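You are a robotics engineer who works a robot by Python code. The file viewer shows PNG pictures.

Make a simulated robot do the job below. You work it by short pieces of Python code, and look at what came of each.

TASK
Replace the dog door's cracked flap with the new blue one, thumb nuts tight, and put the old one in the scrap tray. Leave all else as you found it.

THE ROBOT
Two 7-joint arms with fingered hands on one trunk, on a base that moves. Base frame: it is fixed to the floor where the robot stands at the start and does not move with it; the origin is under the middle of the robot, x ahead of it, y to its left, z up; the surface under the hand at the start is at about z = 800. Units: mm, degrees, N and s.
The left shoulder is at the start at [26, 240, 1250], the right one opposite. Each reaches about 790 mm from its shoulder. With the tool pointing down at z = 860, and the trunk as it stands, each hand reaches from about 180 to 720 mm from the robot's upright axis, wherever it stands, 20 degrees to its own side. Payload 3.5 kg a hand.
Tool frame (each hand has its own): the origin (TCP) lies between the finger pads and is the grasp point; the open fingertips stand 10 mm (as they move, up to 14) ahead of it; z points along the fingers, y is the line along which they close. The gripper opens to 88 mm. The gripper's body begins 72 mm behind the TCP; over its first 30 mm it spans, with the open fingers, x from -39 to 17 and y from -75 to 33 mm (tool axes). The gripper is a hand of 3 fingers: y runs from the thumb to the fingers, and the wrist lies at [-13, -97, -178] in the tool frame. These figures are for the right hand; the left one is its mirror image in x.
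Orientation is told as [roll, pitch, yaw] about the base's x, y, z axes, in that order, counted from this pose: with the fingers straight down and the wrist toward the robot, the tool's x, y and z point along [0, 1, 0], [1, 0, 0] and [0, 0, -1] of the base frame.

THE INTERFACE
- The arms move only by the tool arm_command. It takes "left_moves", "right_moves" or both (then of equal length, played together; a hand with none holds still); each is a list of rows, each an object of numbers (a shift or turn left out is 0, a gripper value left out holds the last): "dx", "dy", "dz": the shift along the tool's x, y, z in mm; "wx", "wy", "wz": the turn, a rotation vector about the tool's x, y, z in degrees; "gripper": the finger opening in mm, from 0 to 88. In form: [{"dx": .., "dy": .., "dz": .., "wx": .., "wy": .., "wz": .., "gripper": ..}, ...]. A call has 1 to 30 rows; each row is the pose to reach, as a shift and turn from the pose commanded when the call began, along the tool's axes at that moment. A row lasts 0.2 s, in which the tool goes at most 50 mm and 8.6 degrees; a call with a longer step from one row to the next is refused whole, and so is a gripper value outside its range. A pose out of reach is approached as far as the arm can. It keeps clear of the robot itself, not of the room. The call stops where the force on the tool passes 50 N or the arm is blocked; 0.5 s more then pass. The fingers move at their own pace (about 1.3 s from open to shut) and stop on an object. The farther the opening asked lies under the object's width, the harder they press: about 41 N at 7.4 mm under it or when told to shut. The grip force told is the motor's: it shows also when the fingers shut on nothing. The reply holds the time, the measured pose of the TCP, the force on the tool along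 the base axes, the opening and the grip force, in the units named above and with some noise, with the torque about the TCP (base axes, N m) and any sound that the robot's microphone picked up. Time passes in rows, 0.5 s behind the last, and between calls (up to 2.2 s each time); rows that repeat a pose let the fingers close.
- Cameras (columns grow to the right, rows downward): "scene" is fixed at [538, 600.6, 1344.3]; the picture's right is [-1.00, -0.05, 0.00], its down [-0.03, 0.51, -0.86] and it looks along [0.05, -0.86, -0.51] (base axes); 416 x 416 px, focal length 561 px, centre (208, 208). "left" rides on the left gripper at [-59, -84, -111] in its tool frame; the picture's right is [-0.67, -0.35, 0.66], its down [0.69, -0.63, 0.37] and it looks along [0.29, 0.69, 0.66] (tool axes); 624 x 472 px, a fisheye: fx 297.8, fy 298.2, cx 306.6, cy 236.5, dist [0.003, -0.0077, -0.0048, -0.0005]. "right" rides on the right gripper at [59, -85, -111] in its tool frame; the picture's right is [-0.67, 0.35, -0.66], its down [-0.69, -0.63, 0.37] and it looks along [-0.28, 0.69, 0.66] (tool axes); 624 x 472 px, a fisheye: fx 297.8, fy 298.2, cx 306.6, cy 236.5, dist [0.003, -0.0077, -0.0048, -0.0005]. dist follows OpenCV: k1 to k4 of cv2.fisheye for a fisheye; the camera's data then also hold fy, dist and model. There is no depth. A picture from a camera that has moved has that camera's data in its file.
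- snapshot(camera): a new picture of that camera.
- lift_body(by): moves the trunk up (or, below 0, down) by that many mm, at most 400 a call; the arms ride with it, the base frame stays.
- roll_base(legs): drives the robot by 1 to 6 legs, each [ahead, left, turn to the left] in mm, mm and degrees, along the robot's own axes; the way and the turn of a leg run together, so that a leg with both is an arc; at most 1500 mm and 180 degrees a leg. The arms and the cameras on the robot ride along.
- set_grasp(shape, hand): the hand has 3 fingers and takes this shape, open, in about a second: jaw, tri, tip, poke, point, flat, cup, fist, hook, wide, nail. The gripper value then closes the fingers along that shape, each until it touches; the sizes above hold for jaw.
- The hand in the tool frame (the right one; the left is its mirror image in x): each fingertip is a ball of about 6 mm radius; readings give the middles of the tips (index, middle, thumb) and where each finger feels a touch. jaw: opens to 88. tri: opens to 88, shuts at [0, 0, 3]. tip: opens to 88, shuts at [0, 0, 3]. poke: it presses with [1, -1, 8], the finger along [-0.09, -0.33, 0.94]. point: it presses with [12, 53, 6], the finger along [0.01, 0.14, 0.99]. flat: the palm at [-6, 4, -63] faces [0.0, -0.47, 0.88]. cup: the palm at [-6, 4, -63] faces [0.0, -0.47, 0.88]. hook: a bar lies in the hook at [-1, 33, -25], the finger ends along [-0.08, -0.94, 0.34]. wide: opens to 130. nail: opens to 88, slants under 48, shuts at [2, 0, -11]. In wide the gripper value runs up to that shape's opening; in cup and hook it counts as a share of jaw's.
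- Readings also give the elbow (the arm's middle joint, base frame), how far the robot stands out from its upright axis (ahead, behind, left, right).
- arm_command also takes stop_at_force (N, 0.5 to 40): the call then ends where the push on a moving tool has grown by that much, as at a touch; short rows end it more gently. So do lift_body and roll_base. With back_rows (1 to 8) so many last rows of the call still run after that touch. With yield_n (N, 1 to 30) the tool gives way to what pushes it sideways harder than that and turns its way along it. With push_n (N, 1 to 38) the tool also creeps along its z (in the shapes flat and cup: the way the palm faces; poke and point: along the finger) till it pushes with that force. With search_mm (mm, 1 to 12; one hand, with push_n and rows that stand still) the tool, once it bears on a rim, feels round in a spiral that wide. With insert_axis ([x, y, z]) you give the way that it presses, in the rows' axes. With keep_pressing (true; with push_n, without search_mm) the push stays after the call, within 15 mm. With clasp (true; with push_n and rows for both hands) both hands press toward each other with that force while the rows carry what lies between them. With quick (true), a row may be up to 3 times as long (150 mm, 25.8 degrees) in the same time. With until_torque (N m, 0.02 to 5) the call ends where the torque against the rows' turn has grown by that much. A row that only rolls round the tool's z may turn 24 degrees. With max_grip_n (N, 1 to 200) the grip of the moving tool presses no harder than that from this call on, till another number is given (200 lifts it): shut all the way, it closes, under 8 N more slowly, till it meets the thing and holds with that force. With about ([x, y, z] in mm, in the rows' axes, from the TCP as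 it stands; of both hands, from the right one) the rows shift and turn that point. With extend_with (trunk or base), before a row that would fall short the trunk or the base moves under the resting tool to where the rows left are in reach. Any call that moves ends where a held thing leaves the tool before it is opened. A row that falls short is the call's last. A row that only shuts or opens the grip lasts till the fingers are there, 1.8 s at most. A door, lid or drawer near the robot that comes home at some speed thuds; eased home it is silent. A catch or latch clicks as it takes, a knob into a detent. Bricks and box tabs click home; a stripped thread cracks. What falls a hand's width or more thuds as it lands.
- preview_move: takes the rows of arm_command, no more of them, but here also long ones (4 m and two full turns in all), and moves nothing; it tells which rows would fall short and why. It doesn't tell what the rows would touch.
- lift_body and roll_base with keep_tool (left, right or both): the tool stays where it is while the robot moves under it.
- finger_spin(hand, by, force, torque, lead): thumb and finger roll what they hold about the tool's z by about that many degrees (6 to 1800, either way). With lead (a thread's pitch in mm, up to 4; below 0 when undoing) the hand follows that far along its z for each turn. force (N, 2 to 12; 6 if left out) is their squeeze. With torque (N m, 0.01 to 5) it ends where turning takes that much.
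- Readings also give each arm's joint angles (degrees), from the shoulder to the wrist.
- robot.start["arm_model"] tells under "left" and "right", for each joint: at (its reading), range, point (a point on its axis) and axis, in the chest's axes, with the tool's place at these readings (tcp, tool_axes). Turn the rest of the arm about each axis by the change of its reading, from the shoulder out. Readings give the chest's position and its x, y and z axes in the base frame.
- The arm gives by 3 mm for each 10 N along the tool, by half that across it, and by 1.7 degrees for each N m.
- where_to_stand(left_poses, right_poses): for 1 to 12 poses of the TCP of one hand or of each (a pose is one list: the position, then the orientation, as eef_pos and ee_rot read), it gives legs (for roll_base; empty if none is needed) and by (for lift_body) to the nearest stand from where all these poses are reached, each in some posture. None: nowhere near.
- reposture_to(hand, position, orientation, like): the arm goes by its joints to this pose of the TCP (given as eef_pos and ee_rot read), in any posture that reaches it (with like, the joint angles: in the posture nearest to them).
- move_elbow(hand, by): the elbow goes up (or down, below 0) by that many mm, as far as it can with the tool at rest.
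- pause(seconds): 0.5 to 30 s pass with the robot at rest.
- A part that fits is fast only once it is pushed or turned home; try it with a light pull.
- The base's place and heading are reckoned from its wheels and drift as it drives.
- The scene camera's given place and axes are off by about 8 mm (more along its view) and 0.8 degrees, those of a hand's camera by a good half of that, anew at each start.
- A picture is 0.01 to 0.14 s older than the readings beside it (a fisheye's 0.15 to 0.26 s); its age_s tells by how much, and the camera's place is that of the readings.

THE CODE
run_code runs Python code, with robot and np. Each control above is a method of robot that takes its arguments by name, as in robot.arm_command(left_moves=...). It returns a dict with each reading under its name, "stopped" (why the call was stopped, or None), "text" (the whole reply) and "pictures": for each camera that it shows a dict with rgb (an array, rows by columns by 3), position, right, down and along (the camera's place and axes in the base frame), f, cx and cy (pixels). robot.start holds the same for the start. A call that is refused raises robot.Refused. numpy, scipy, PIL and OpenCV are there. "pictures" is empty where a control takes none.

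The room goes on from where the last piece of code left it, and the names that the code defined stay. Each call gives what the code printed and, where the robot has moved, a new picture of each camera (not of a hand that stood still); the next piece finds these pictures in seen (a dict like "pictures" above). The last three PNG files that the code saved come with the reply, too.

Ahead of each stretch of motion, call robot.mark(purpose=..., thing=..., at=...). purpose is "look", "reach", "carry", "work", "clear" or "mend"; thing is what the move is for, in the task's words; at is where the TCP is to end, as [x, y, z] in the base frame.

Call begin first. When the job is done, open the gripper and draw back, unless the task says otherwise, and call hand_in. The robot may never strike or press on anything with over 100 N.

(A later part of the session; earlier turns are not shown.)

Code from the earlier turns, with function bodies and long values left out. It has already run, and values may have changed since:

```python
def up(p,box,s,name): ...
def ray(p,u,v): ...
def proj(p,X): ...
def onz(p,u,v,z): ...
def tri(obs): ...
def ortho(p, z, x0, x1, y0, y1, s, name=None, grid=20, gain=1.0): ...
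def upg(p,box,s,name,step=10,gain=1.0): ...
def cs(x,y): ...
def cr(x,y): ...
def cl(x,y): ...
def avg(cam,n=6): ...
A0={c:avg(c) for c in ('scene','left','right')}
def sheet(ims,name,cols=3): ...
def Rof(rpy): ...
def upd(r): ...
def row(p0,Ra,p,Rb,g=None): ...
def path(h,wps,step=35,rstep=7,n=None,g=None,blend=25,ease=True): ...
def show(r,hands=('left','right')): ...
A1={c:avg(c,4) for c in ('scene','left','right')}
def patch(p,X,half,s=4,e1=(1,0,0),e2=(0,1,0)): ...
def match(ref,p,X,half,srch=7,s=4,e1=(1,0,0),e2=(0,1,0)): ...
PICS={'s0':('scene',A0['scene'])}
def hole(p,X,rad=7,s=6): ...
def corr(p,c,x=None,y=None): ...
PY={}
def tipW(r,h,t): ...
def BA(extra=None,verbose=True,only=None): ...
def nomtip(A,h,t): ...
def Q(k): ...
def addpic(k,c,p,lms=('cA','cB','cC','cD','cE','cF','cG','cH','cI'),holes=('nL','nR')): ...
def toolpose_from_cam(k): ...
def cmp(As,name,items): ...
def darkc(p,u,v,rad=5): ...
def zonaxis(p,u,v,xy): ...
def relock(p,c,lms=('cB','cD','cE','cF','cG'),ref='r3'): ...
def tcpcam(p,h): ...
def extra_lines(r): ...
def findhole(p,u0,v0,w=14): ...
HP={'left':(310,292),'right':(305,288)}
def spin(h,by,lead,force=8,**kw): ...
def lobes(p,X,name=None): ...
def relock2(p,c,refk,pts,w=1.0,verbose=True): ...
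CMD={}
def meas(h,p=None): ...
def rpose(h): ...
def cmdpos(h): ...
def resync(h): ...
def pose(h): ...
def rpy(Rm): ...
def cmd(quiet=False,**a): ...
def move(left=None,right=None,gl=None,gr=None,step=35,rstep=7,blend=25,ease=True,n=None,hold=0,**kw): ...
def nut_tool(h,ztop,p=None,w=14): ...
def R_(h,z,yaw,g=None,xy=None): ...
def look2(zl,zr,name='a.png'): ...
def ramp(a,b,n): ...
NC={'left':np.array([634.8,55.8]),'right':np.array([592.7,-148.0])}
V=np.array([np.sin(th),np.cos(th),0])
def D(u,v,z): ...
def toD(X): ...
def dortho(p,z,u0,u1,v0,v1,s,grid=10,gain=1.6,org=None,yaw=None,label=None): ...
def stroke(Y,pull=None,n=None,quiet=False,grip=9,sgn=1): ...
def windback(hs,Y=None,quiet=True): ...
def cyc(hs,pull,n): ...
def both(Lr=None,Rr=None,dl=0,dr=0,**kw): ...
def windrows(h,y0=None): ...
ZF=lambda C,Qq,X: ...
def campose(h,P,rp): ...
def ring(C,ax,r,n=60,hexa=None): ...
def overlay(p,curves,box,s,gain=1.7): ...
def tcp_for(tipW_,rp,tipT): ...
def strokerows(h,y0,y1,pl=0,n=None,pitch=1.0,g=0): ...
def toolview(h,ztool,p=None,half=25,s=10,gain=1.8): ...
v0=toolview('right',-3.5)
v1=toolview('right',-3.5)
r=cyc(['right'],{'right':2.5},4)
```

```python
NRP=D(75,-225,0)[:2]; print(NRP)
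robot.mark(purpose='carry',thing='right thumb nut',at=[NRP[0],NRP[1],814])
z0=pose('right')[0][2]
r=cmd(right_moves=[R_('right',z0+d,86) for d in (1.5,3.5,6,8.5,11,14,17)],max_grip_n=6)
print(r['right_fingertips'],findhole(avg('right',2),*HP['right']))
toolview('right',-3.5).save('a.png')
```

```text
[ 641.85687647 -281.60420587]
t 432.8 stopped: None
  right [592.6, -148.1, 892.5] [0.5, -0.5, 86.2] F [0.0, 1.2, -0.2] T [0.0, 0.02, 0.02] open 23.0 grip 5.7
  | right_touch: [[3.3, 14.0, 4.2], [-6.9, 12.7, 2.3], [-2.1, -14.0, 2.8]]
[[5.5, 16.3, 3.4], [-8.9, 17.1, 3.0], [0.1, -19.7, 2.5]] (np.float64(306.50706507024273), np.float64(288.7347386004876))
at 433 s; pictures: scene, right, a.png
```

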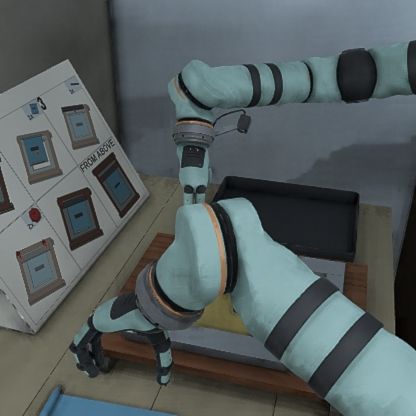

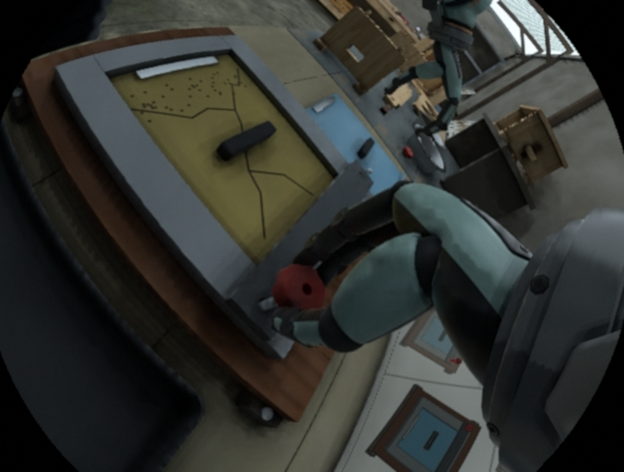

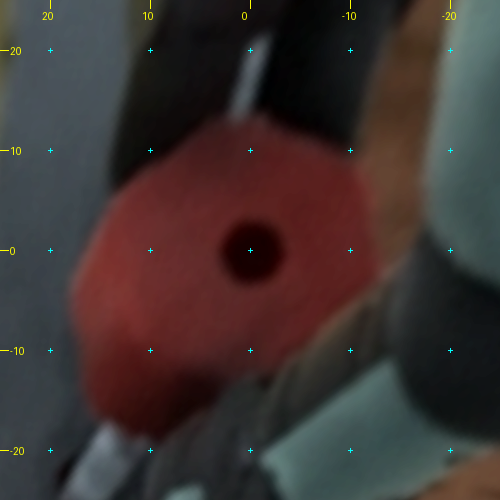

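```python
r=move(right=[([NC['right'][0]+12,NC['right'][1]-40,893],[0,0,66]),([*NRP,875],[0,0,22]),([*NRP,822],[0,0,15])],step=22,rstep=6,blend=30)
print(findhole(avg('right',2),*HP['right']),r['right_elbow'])
if not r['stopped']:
    r=cmd(right_moves=[dict(dz=d) for d in np.arange(1.5,16,1.5)],stop_at_force=2.0)
    print(r['right_fingertips'],findhole(avg('right',2),*HP['right']))
```

```text
t 437.2 stopped: None
  right [640.9, -280.6, 820.8] [0.2, 0.4, 15.8] F [0.4, 0.0, 0.6] T [0.01, 0.0, 0.02] open 23.3 grip 5.7
  | right_touch: [[3.5, 14.3, 4.0], [-7.0, 13.8, 2.8], [-1.1, -13.8, 2.0]]
(np.float64(307.0029893038092), np.float64(288.90378067910325)) [285.7, -422.4, 1054.5]
t 439.3 stopped: stopped in row 8 (right hand): the force on the tool changed by as much as was asked; the commanded pose now lies on the row's line, as far along as the tool got
  right [642.5, -281.1, 813.5] [0.2, 0.4, 15.9] F [0.4, 0.4, 0.0] T [-0.02, -0.01, 0.01] open 22.6 grip 6.1
  | right_touch: [[3.0, 13.2, 4.2], [-6.7, 13.3, 3.3], [-1.3, -15.2, 2.0]]
  | stopped in row 8 (right hand): the force on the tool changed by as much as was asked; the commanded pose now lies on the row's line, as far along as the tool got
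[[5.5, 16.3, 3.4], [-8.9, 17.1, 3.0], [-0.7, -19.8, 1.9]] (np.float64(307.33687593712506), np.float64(290.4657736103851))
at 439 s; pictures: scene, right
```

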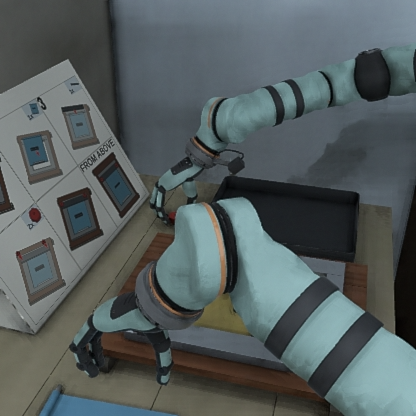

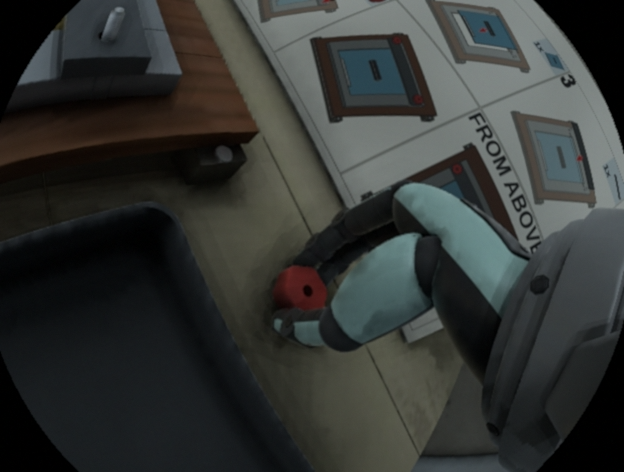

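```python
F1=avg('right',4); FS=avg('scene',3); print(r['right_elbow'],toD(r['right_elbow']))
NRx=findhole(F1,*HP['right']); NRP2=onz(corr(F1,'right'),*NRx,817.5); print(NRP2)
upg(F1,(30,0,270,200),5,'a.png',10,2.0)
sheet([upg(A1['left'],(330,0,624,150),4,None,20,1.6),upg(A0['right'],(250,280,544,472),4,None,20,1.6)],'b.png',1)
upg(FS,(60,0,416,260),3.5,'c.png',20,1.5)
```

```text
[288.6, -421.3, 1049.2] [-242.8 -433.1 1049.2]
[ 641.7668158  -283.23081232  817.5       ]
at 439 s; pictures: a.png, b.png, c.png
```

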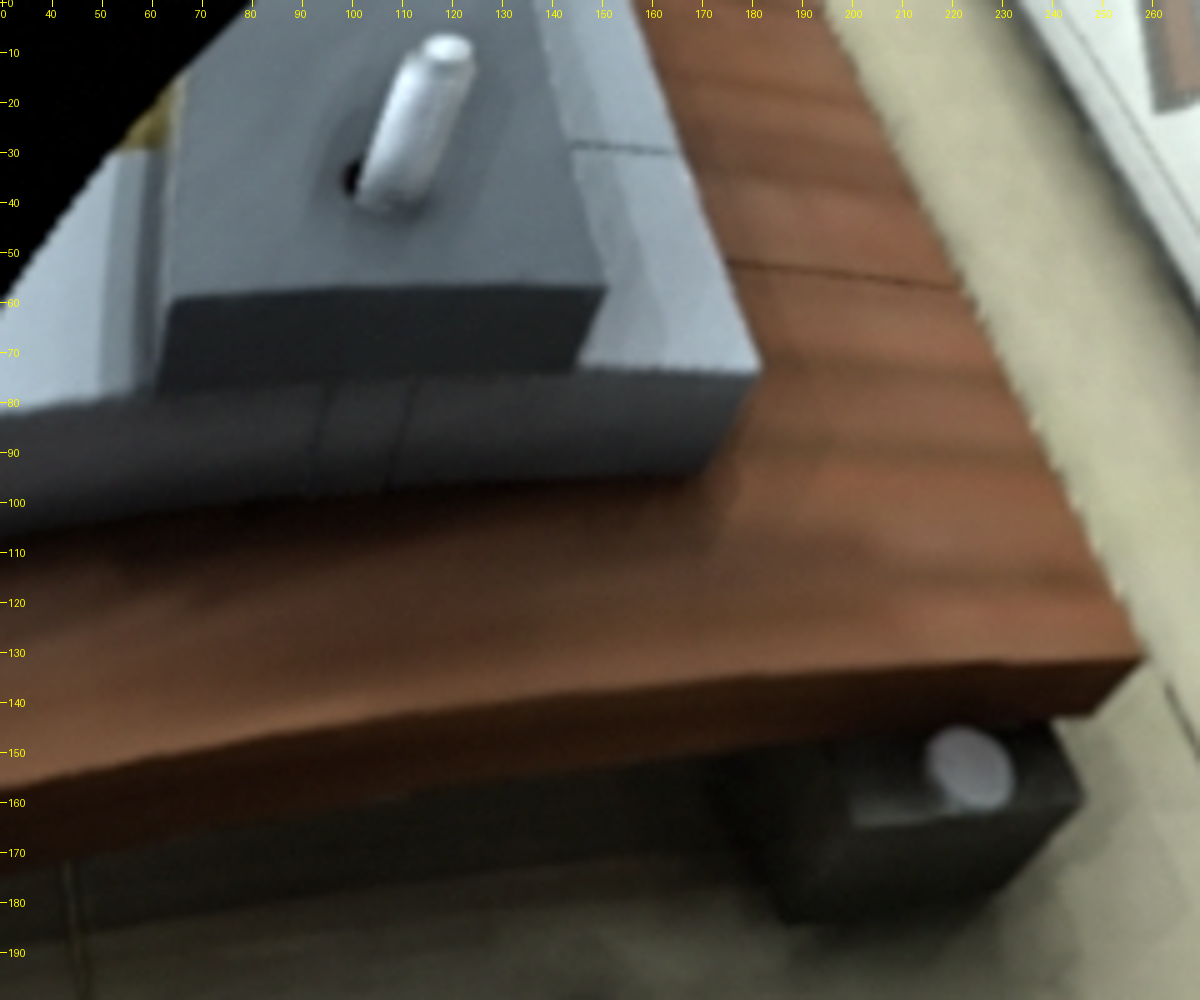

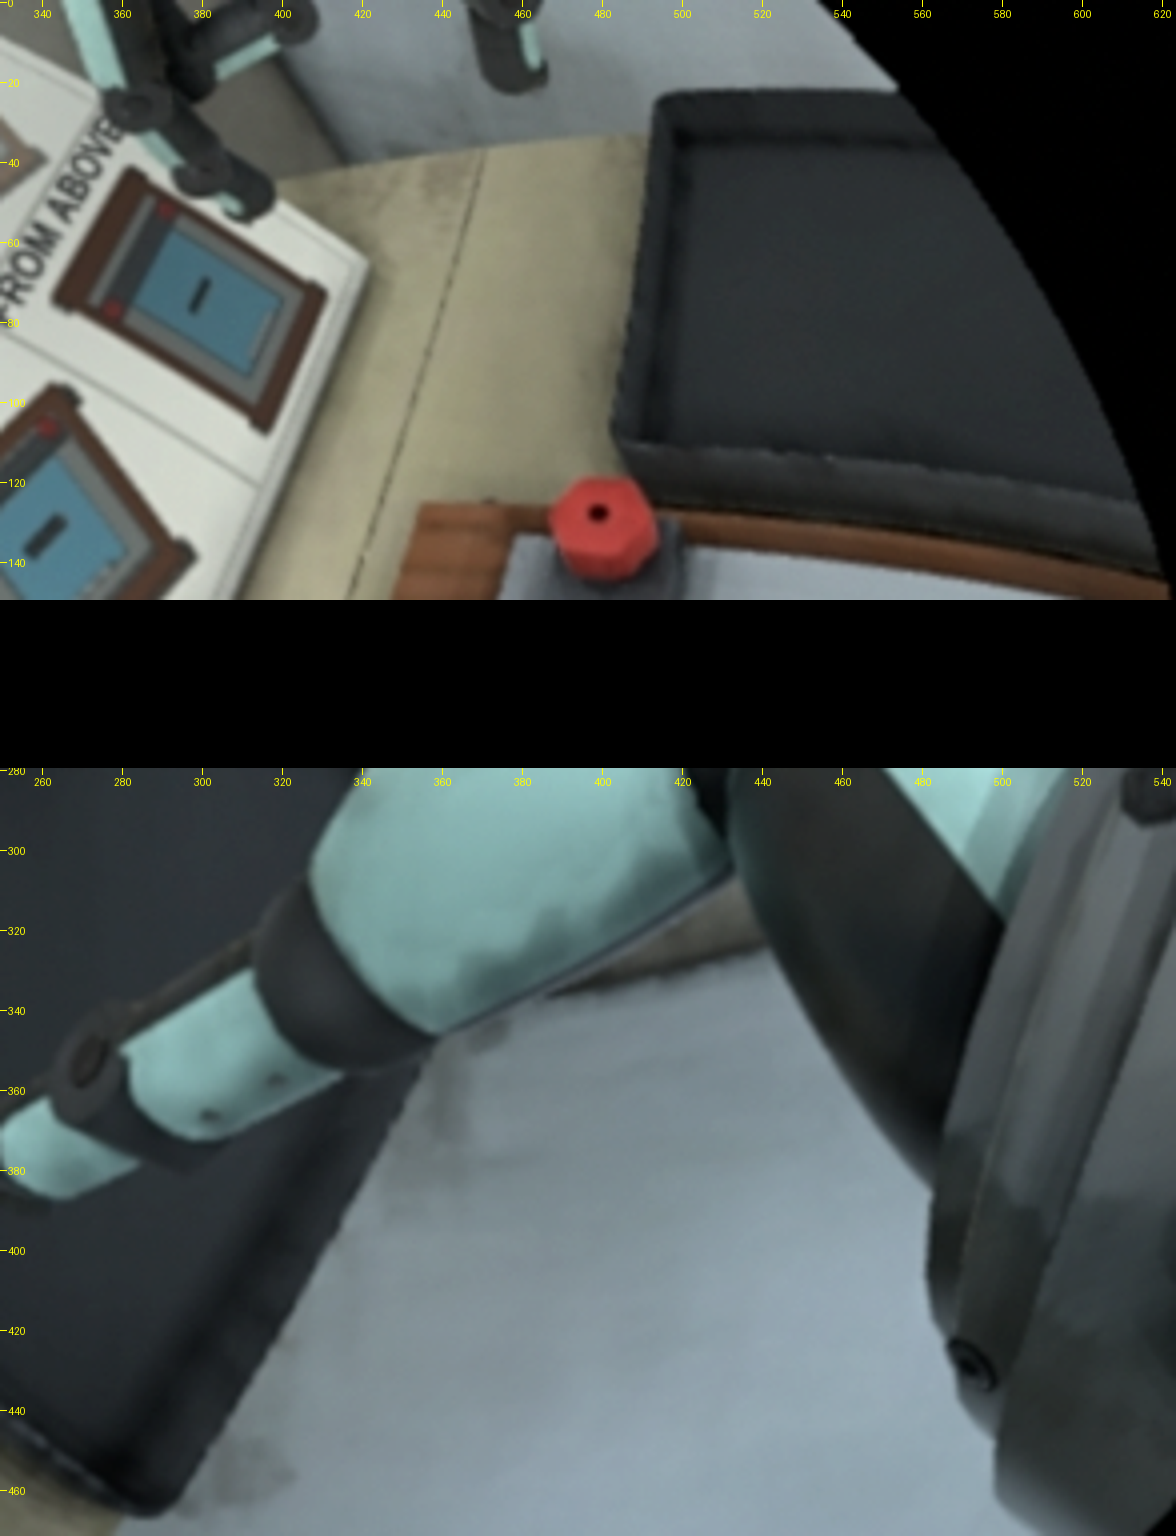

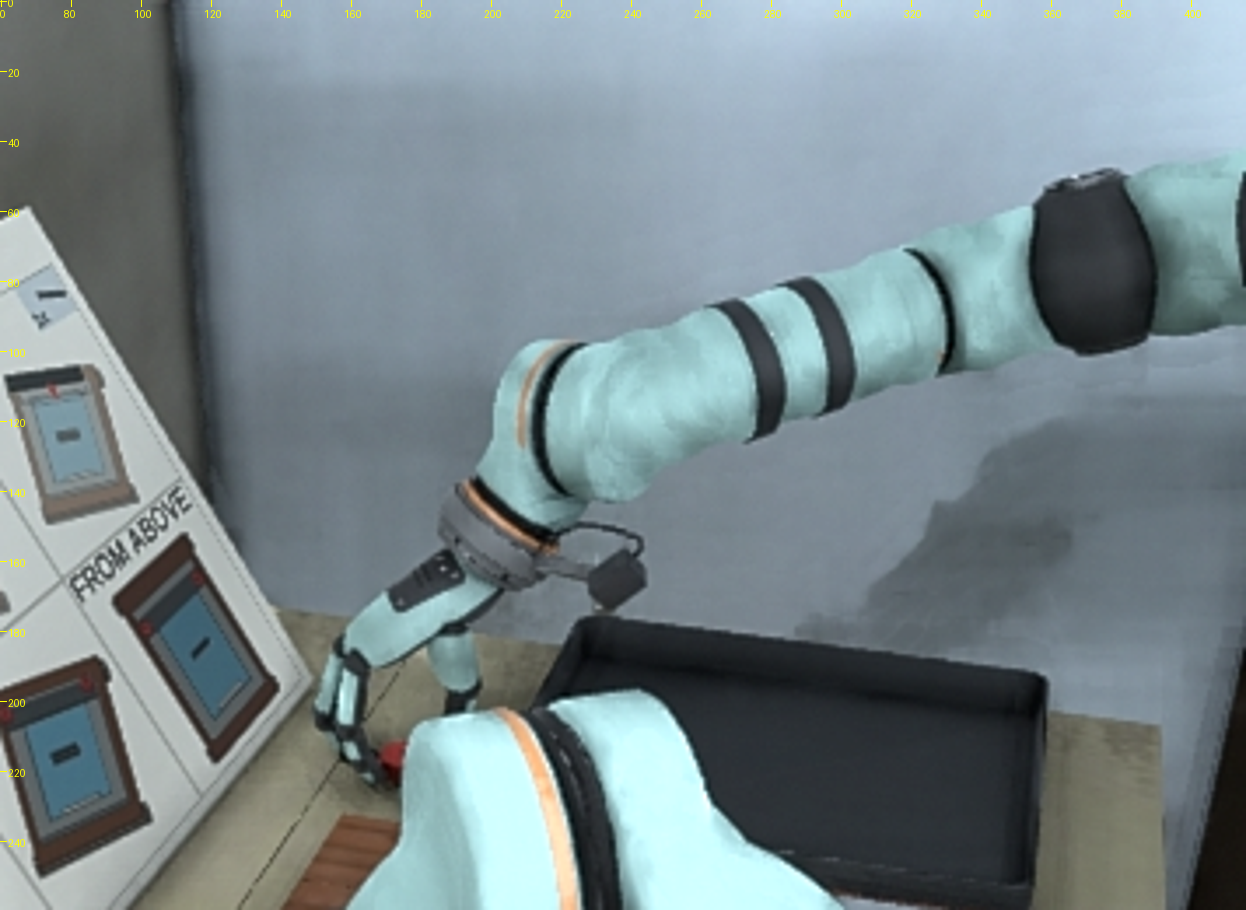

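```python
def vline(obs):
    A=[];b=[]
    for p,u,v in obs:
        d=ray(p,u,v); n=np.array([-d[1],d[0]]); n/=np.linalg.norm(n); A.append(n); b.append(n@p['position'][:2])
    return np.linalg.lstsq(np.array(A),np.array(b),rcond=None)[0]
w=vline([(Q('s0'),115,80),(Q('s0'),119,135),(Q('r0'),400,334),(Q('r0'),436,326),(Q('l1'),415,38),(Q('l1'),402,20)]); print('wall corner',w,toD([*w,0]))
qf=corr(F1,'right')
def onv(p,u,v,vv):
    d=ray(p,u,v); o=np.array(p['position']); t=(vv-(o-D(0,0,0))@V)/(d@V); return toD(o+t*d)
def cf(x,y): return (30+x/5-.5,y/5-.5)
for nm,(x,y),vv in [('bar top near',(173,300),-118),('bar top far',(606,287),-118),('bar bot near',(155,395),-118),('bar bot far',(578,370),-118),('frame top corner',(762,372),-118),('frame bot',(705,470),-118),('wood corner',(1143,657),-140),('stud top',(447,48),-104),('stud base',(392,193),-104)]:
    print(nm,onv(qf,*cf(x,y),vv))
```

```text
wall corner [ 888.96898706 -937.89502984] [ 449.4 -817.9    0. ]
bar top near [ -17.5 -118.   853.2]
bar top far [  17.9 -118.   853.4]
bar bot near [ -17.7 -118.   844.1]
bar bot far [  18.6 -118.   844.4]
frame top corner [  36.1 -118.   844.8]
frame bot [  35.7 -118.   832.1]
wood corner [  82.2 -140.   828.9]
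stud top [   1.3 -104.   866.5]
stud base [   1.3 -104.   852.3]
at 439 s; pictures: none, as the robot has not moved
```

```python
DYAW=-11.6
robot.mark(purpose='reach',thing='clamp bar',at=D(0,0,855).round().tolist())
CMD['right']=None; pr,Rr0=pose('right'); print(pr)
Rr=[dict(gripper=42),dict(gripper=42,dz=-0.01),dict(dz=-6,gripper=42)]
tail=path('right',[(pr+[0,0,60],[0,0,12]),(D(-90,-250,915),[0,0,DYAW])],step=28,blend=25,g=46)
Rr+=[w for w in tail if w['dz']<-8]
Lr=path('left',[(D(0,30,905),[0,0,DYAW]),(D(0,0,876),[0,0,DYAW])],step=28,blend=25,g=50)
r=both(Lr,Rr,dl=2)
G1=avg('left',4); addpic('l9','left',G1,holes=()); G1r=avg('right',3); addpic('r9','right',G1r,holes=())
print(r['left_fingertips'],r['left_elbow'],r['right_elbow'])
```

```text
[ 643.35372386 -280.9982005   811.93633454]
t 444.6 stopped: stopped in row 15 (right hand): the arm was blocked; the commanded pose is now the measured one
  left [614.5, -41.6, 879.6] [0.2, 0.4, -11.5] F [0.1, 0.1, 0.1] T [0.01, 0.01, -0.03] open 50.8 grip 0.0
  right [502.3, -263.0, 910.1] [0.6, 0.1, -9.1] F [0.3, 0.5, 0.5] T [-0.01, 0.04, 0.0] open 45.6 grip 0.1
  | the right forearm leant on something, up to 32 N
  | stops so far: 1
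  | stopped in row 15 (right hand): the arm was blocked; the commanded pose is now the measured one
l9 ['cB', 'cD', 'cF', 'cG']
r9 ['cB', 'cD', 'cE', 'cF', 'cG']
[[-4.9, 31.3, 3.2], [9.3, 30.9, 3.0], [0.1, -31.9, 2.4]] [339.3, 210.4, 1016.7] [228.5, -490.4, 1111.1]
at 445 s; pictures: scene, right, left
```

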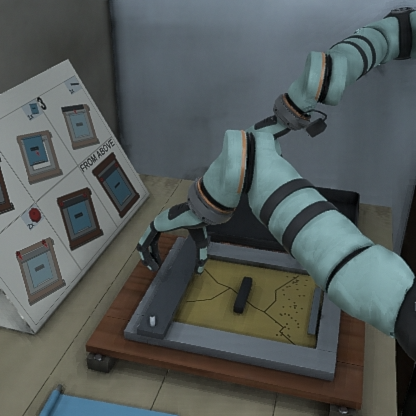

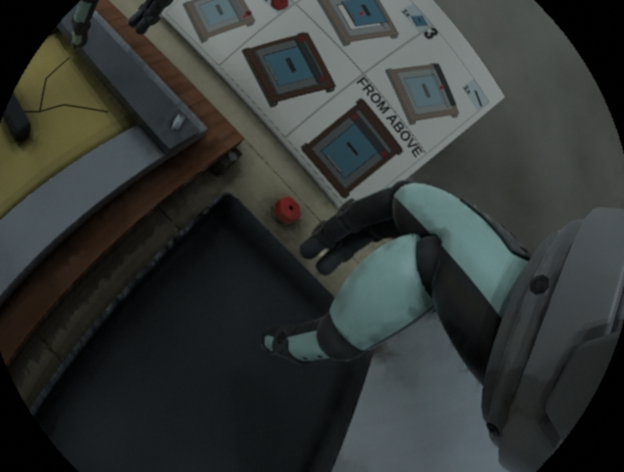

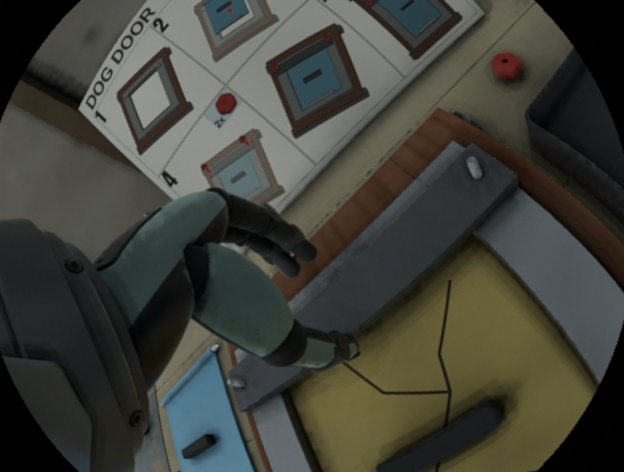

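```python
robot.mark(purpose='mend',thing='right elbow',at=[502,-263,910])
r=upd(robot.move_elbow(hand='right',by=-190)); show(r,['right']); print(r['right_elbow'],toD(r['right_elbow']),r['right_joint angles'],r['left_eef_pos'])
CMD['right']=None; CMD['left']=None
```

```text
t 446.1 stopped: None
  right [501.9, -263.0, 910.2] [0.7, 0.1, -9.1] F [-0.4, 0.5, 0.2] T [-0.01, -0.03, -0.04] open 45.6 grip 0.0
  | stops so far: 1
[204.1, -378.4, 918.9] [-334.2 -408.1  918.9] [30.3, 32.2, -6.2, 119.7, 64.8, -125.9, 78.5] [614.2, -41.5, 880.0]
at 446 s; pictures: scene
```

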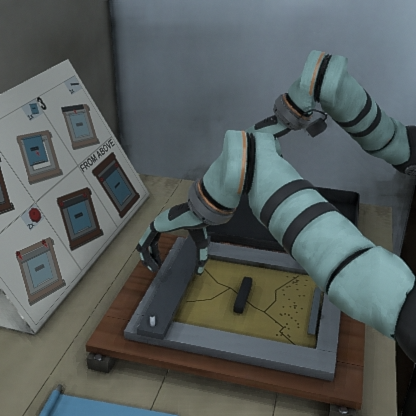

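```python
robot.mark(purpose='reach',thing='clamp bar',at=D(0,0,855).round().tolist())
o=BA(extra=lambda C,Qq,X:[np.array([(X['nL'][2]-871.5)/.3,(X['nR'][2]-871.5)/.3])],only=['nL','nR','cA'])
dortho(Q('l9'),853.5,-45,45,-135,135,5,10,1.8).save('a.png')
r=move(left=[(D(0,-1,870),[0,0,DYAW]),(D(0,-1,862),[0,0,DYAW])],gl=48,step=9,blend=3)
r=cmd(left_moves=[dict(dz=d) for d in np.arange(1.5,14,1.5)],stop_at_force=3.0); print(r['left_fingertips'])
G2=avg('left',4); dortho(corr(G2,'left'),853.5,-45,45,-135,135,5,10,1.8).save('b.png')
```

```text
rms px 0.25004089641892263
scene [ 2.96 -4.51 -2.49  0.23 -0.05 -0.61]
left [-0.79 -1.38 -3.98  0.07  0.27  0.01]
right [-1.64 -0.81 -2.55 -0.32 -0.02  0.34]
cA [489.    1.4 836.8] [0.6 0.6 0.4]
nL [634.7  55.5 871.5] [0.6 0.6 0.3]
nR [ 592.9 -147.3  871.5] [0.6 0.6 0.3]
t 447.9 stopped: None
  left [613.0, -48.4, 862.2] [0.2, 0.4, -11.5] F [0.1, 0.4, -0.2] T [0.03, 0.01, -0.01] open 48.3 grip 0.0
  | stops so far: 1
t 449.8 stopped: stopped in row 7 (left hand): the force on the tool changed by as much as was asked; the commanded pose now lies on the row's line, as far along as the tool got
  left [613.8, -47.8, 855.8] [0.2, 0.4, -11.5] F [-0.2, -0.3, 0.2] T [0.0, 0.03, 0.02] open 48.4 grip 0.0
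  | stops so far: 1
  | stopped in row 7 (left hand): the force on the tool changed by as much as was asked; the commanded pose now lies on the row's line, as far along as the tool got
[[-4.9, 28.9, 2.8], [8.8, 30.2, 2.5], [0.4, -30.4, 3.2]]
at 450 s; pictures: scene, left, a.png, b.png
```

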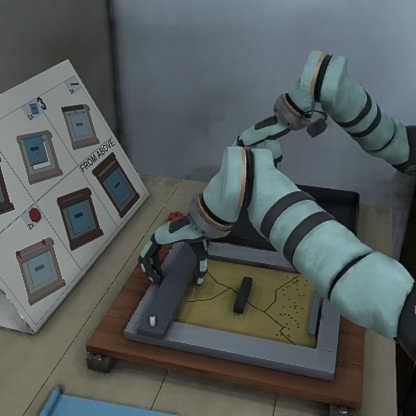

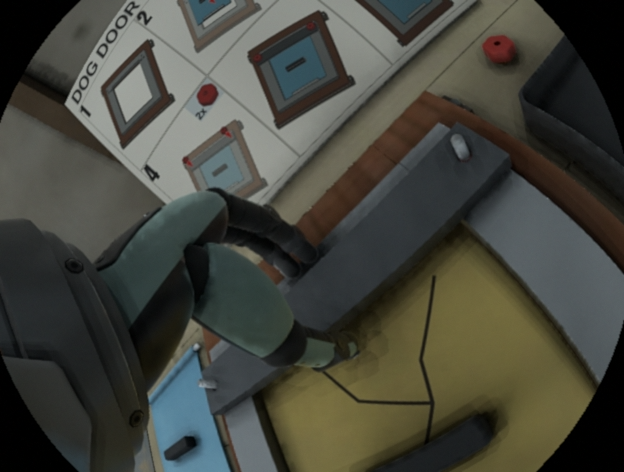

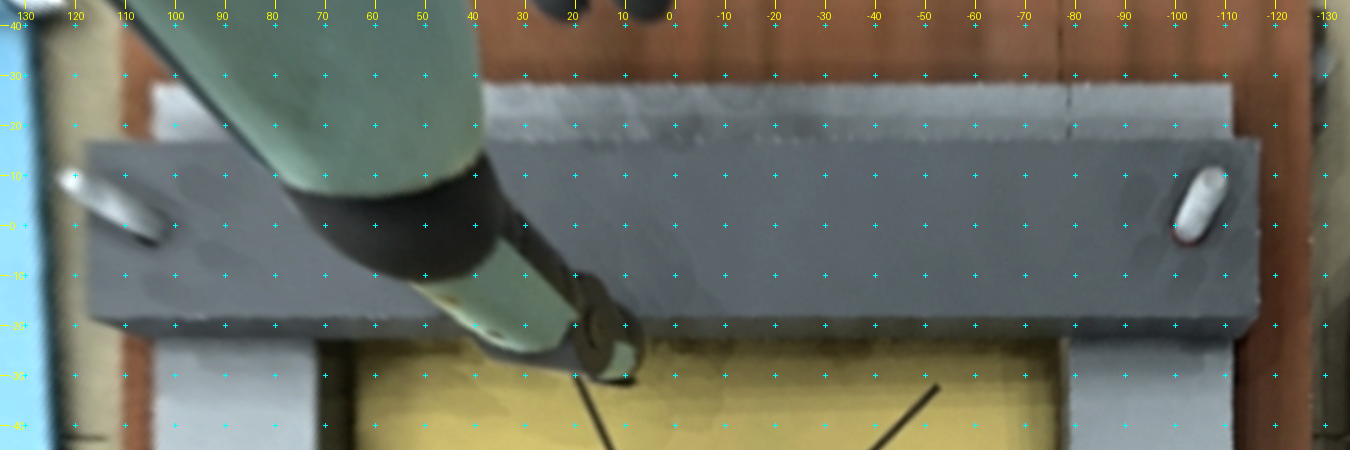

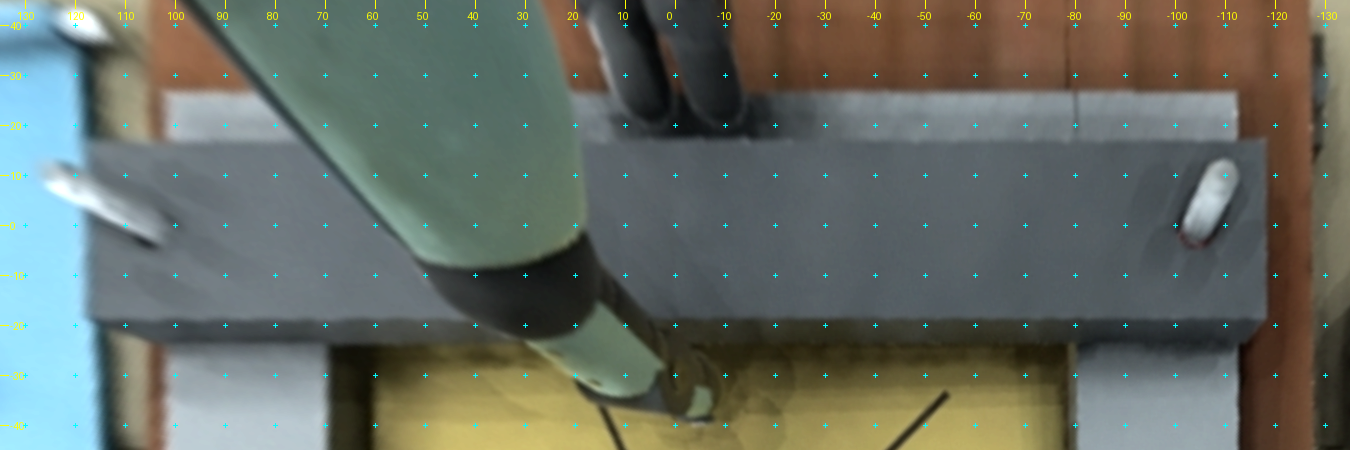

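```python
r=cmd(left_moves=[dict(dx=0.)]*4+[dict(gripper=0)]*4,push_n=3,max_grip_n=24); print(r['left_fingertips'])
print(cmdpos('left'))
```

```text
t 452.3 stopped: None
  left [613.6, -48.3, 855.3] [0.1, 0.1, -11.5] F [0.72, 0.3, 2.64] T [-0.04, -0.08, -0.04] open 29.3 grip 23.9
  | left_touch: [[-5.3, 18.4, 4.1], [10.2, 17.0, 2.5], [-0.2, -18.4, 2.0]]
  | stops so far: 1
[[-5.2, 20.3, 3.4], [9.8, 21.3, 2.8], [-0.6, -22.7, 2.2]]
[613.89780412 -46.52297717 854.74199327]
at 452 s; pictures: scene, left
```

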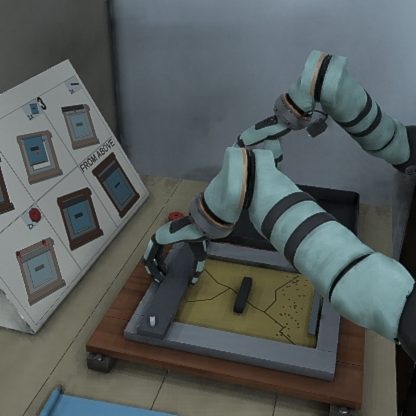

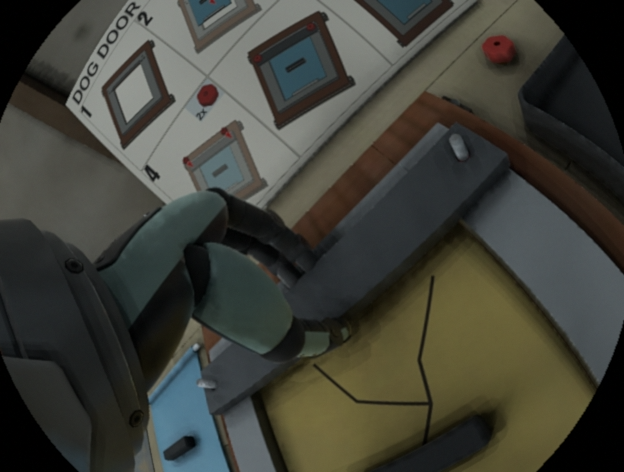

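```python
robot.mark(purpose='carry',thing='clamp bar',at=D(-190,275,810).round().tolist())
G3=avg('left',3); BARGRIP=pose('left')
r=cmd(left_moves=[dict(dz=-d) for d in (1.5,3.5,6,8,9,9,9)],stop_at_force=12); print(r['left_fingertips'])
G4=avg('left',3)
def tv(h,ztool,p,u0,u1,v0,v1,s,gain=1.8):
    P,Rt=tcpcam(p,h); return dortho(corr(p,h),P[2]-ztool,u0,u1,v0,v1,s,10,gain,org=P[:2],yaw=rpy(Rt)[2])
sheet([tv('left',1.5,G,-35,35,-135,135,5) for G in (G3,G4)],'a.png',1)
```

```text
t 453.9 stopped: None
  left [614.7, -46.4, 864.3] [0.1, 0.2, -11.4] F [0.48, -0.11, -0.7] T [-0.03, 0.04, 0.01] open 28.4 grip 24.3
  | left_touch: [[-5.3, 16.4, 2.8], [8.6, 18.1, 3.4], [0.1, -19.2, 1.7]]
  | stops so far: 1
[[-5.2, 20.3, 3.4], [9.2, 20.6, 3.2], [-0.6, -22.7, 2.2]]
at 454 s; pictures: scene, left, a.png
```

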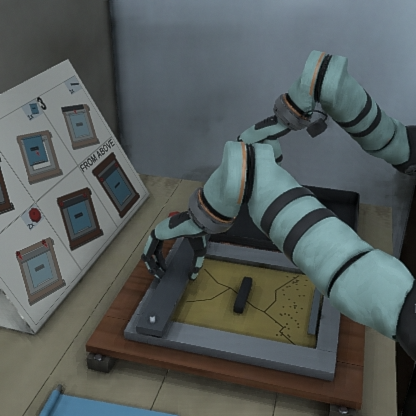

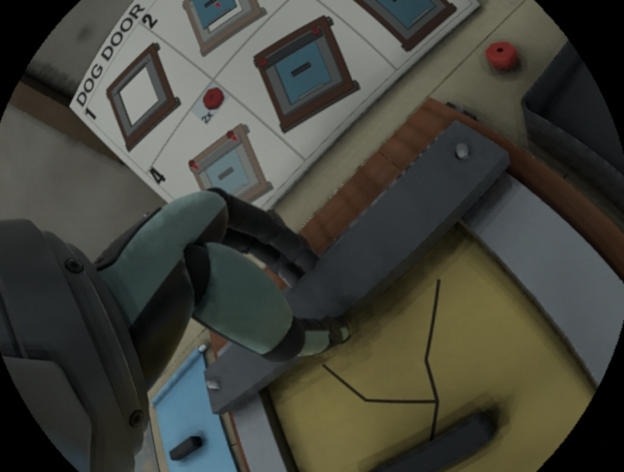

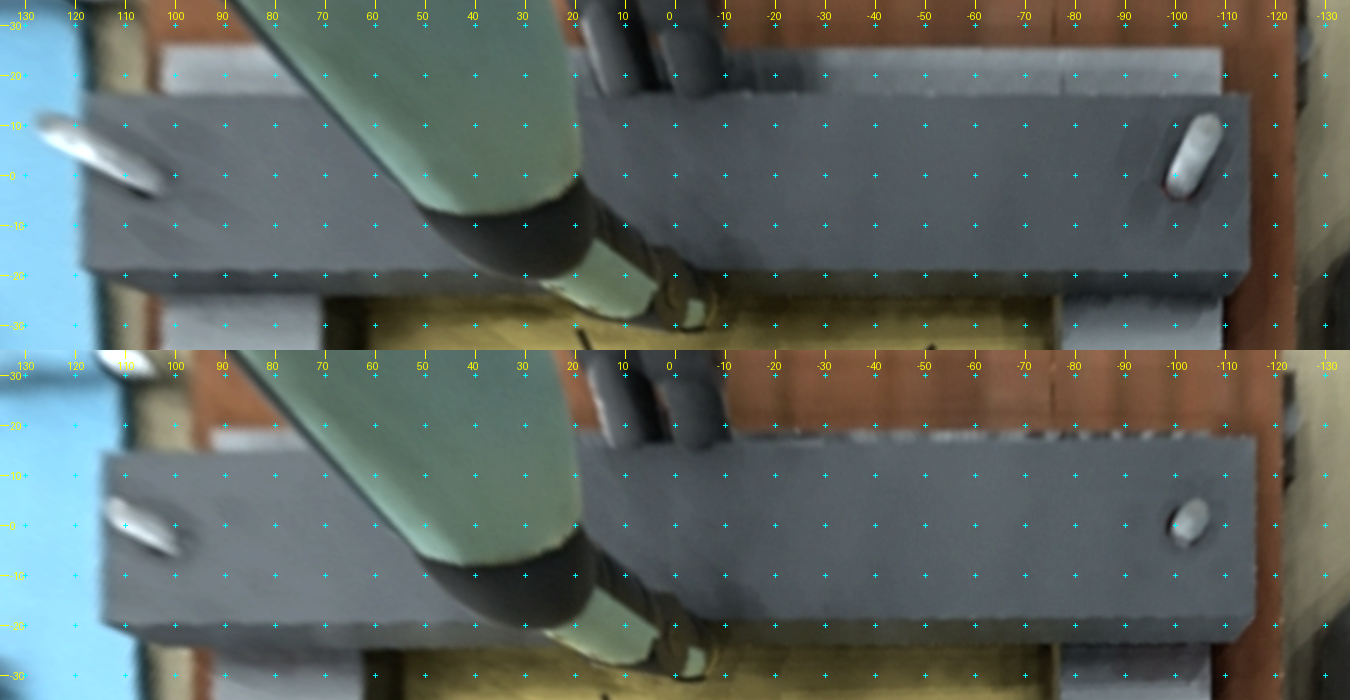

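```python
ims=[]
for z in (850,854):
    ims+=[dortho(Q(k),z,-125,-70,-55,55,5,10,2.2,label=k+' '+str(z)) for k in ('l1','r1','r6','l4','s0','r0')]
sheet(ims,'a.png',3)
```

```text
at 454 s; pictures: a.png
```

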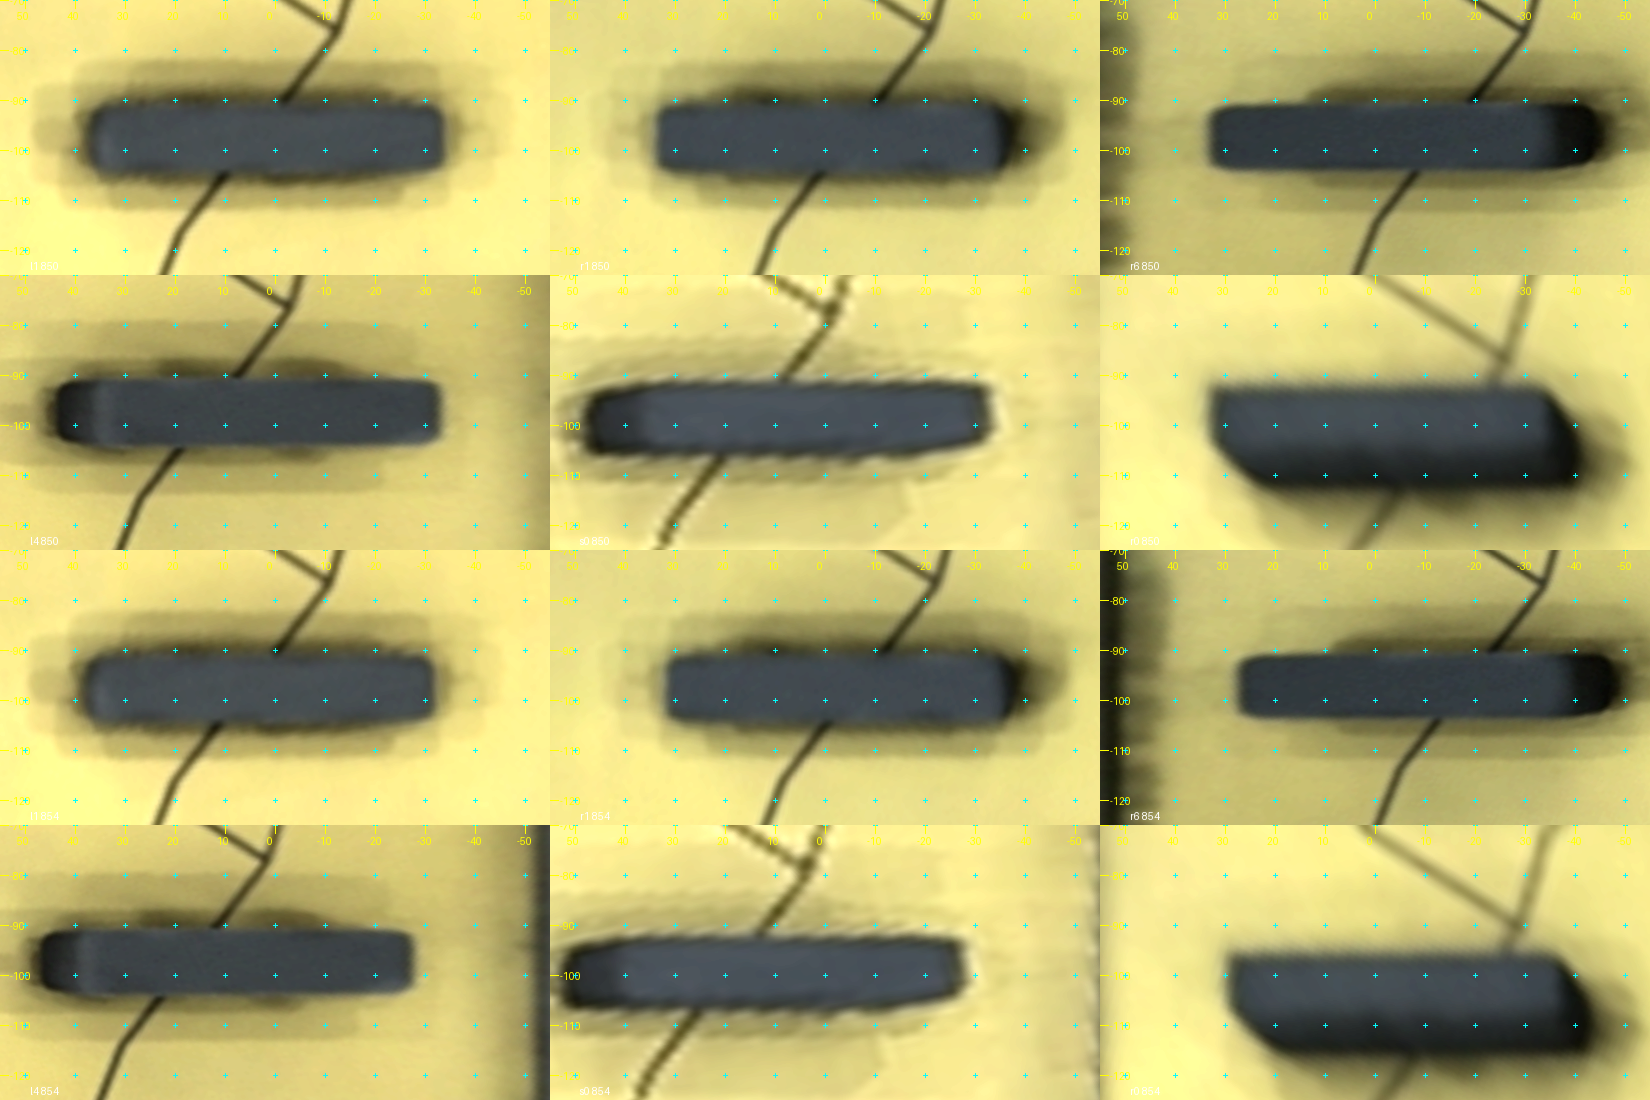

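```python
pl=pose('left')[0]; rp0=[0,0,DYAW]
p0,Ra=pose('left')
Lr=[dict(dz=-d) for d in (3,8,15)]
CMD['left']=(p0+[0,0,15],Ra)
rest=path('left',[([p0[0],p0[1],905],rp0),(D(-185,265,888),rp0),(D(-190,275,820),rp0)],step=26,blend=22)
CMD['left']=(p0,Ra)
for w in rest: w['dz']-=15
Lr+=rest; print(len(Lr))
Rr=path('right',[(D(-97.3,-20,905),rp0),(D(-97.3,1,880),rp0)],step=30,blend=25,g=36); print(len(Rr))
r=both(Lr,Rr,dr=len(Lr)-len(Rr)+1); print(r['left_elbow'],r['right_elbow'])
G5=avg('left',3); H1=avg('right',4); HS=avg('scene',4)
sheet([tv('left',1.5,G,-35,35,-135,135,5) for G in (G4,G5)],'a.png',1)
```

```text
24
11
t 460.2 stopped: None
  left [482.7, 261.2, 817.9] [0.0, 0.0, -11.5] F [0.1, 0.1, -0.1] T [0.02, 0.0, 0.0] open 27.5 grip 24.1
  right [519.6, -25.2, 878.3] [-0.3, 0.0, -11.6] F [0.6, 0.1, 0.5] T [-0.01, -0.01, 0.0] open 35.7 grip 0.0
  | left_touch: [[-6.1, 17.0, 3.3], [10.1, 16.9, 2.7], [-0.1, -18.7, 1.8]]
  | stops so far: 1
[155.1, 458.6, 962.1] [288.2, -246.5, 945.1]
at 460 s; pictures: scene, right, left, a.png
```

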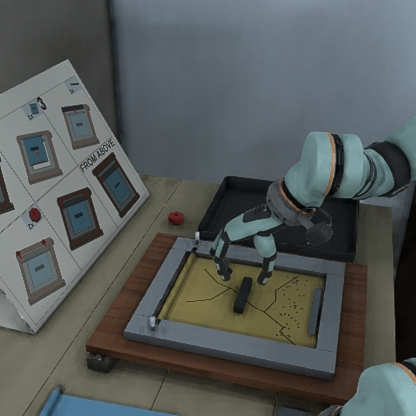

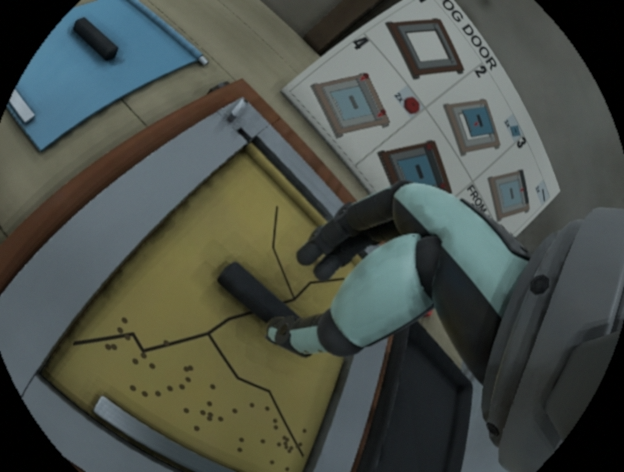

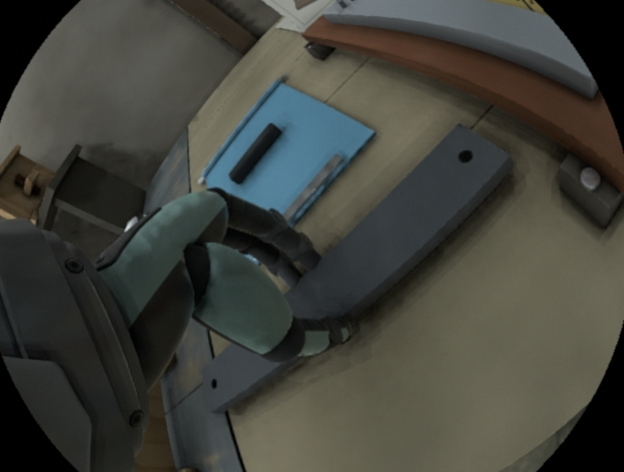

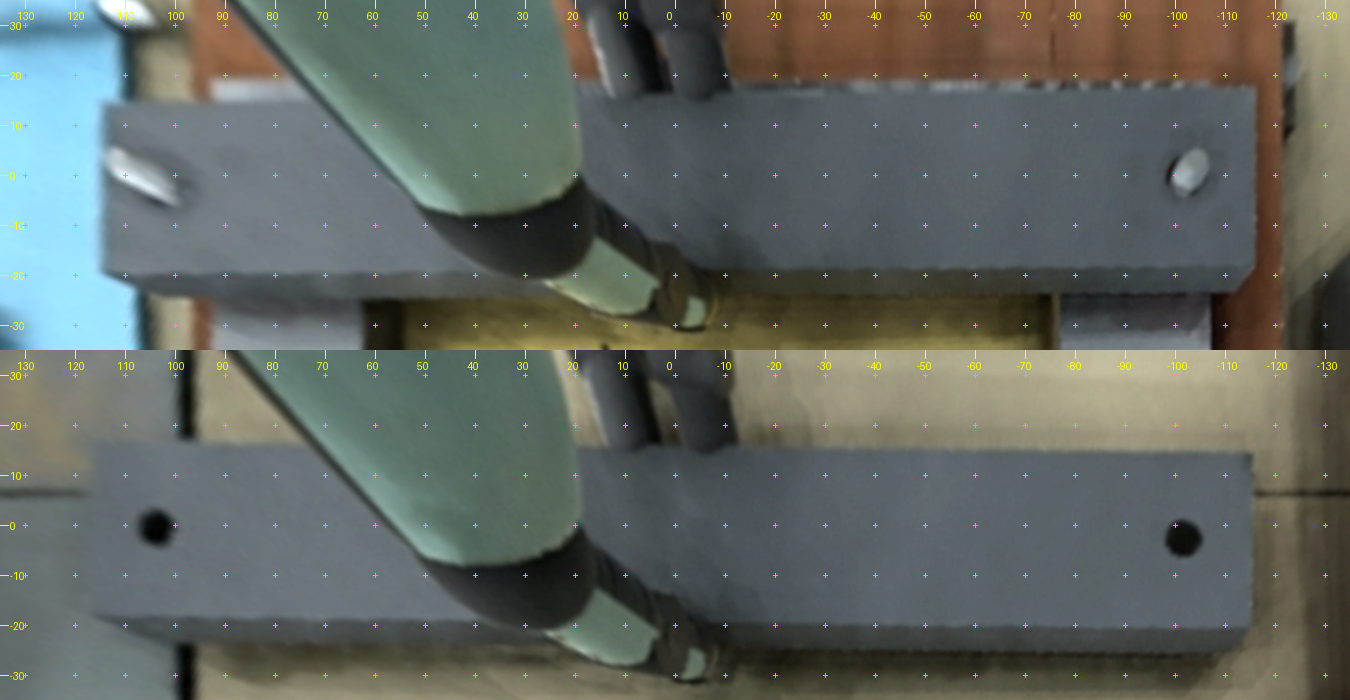

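```python
r=cmd(left_moves=[dict(dz=d) for d in np.arange(1.5,15,1.5)],stop_at_force=3.0)
G6=avg('left',3)
addpic('r10','right',H1,holes=()); PICS['s10']=('scene',HS); PY['s10']=np.zeros(6)
o=BA(extra=lambda C,Qq,X:[np.array([(X['nL'][2]-871.5)/.3,(X['nR'][2]-871.5)/.3])],only=['nL','nR','cA'])
sheet([dortho(Q('r10'),845,-45,45,-130,130,5.5,10,2.0),dortho(Q('s10'),845,-45,45,-130,130,5.5,10,1.8)],'a.png',1)
sheet([upg(H1,(210,85,300,175),9,None,10,2.0),upg(HS,(135,225,225,345),7,None,10,1.6)],'b.png',2)
dortho(Q('r10'),837,-250,50,-130,130,3.5,10,2.0).save('c.png')
```

```text
t 462.4 stopped: stopped in row 8 (left hand): the force on the tool changed by as much as was asked; the commanded pose now lies on the row's line, as far along as the tool got
  left [482.5, 260.8, 809.6] [0.0, 0.0, -11.5] F [-0.5, 0.0, 0.3] T [-0.04, -0.06, 0.01] open 27.6 grip 24.0
  | left_touch: [[-5.9, 17.7, 3.3], [9.3, 17.0, 3.5], [-1.2, -19.6, 1.1]]
  | stops so far: 1
  | stopped in row 8 (left hand): the force on the tool changed by as much as was asked; the commanded pose now lies on the row's line, as far along as the tool got
r10 ['cA', 'cB', 'cC', 'cD', 'cH', 'cI']
rms px 0.24729522450399496
scene [ 2.92 -4.61 -2.5   0.22 -0.05 -0.66]
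left [-0.84 -1.34 -3.99  0.05  0.29 -0.02]
right [-1.74 -0.83 -2.52 -0.3  -0.01  0.33]
cA [488.9   1.5 836.8] [0.6 0.6 0.4]
nL [634.6  55.6 871.5] [0.6 0.6 0.3]
nR [ 592.9 -147.2  871.5] [0.6 0.6 0.3]
at 462 s; pictures: scene, left, a.png, b.png, c.png
```

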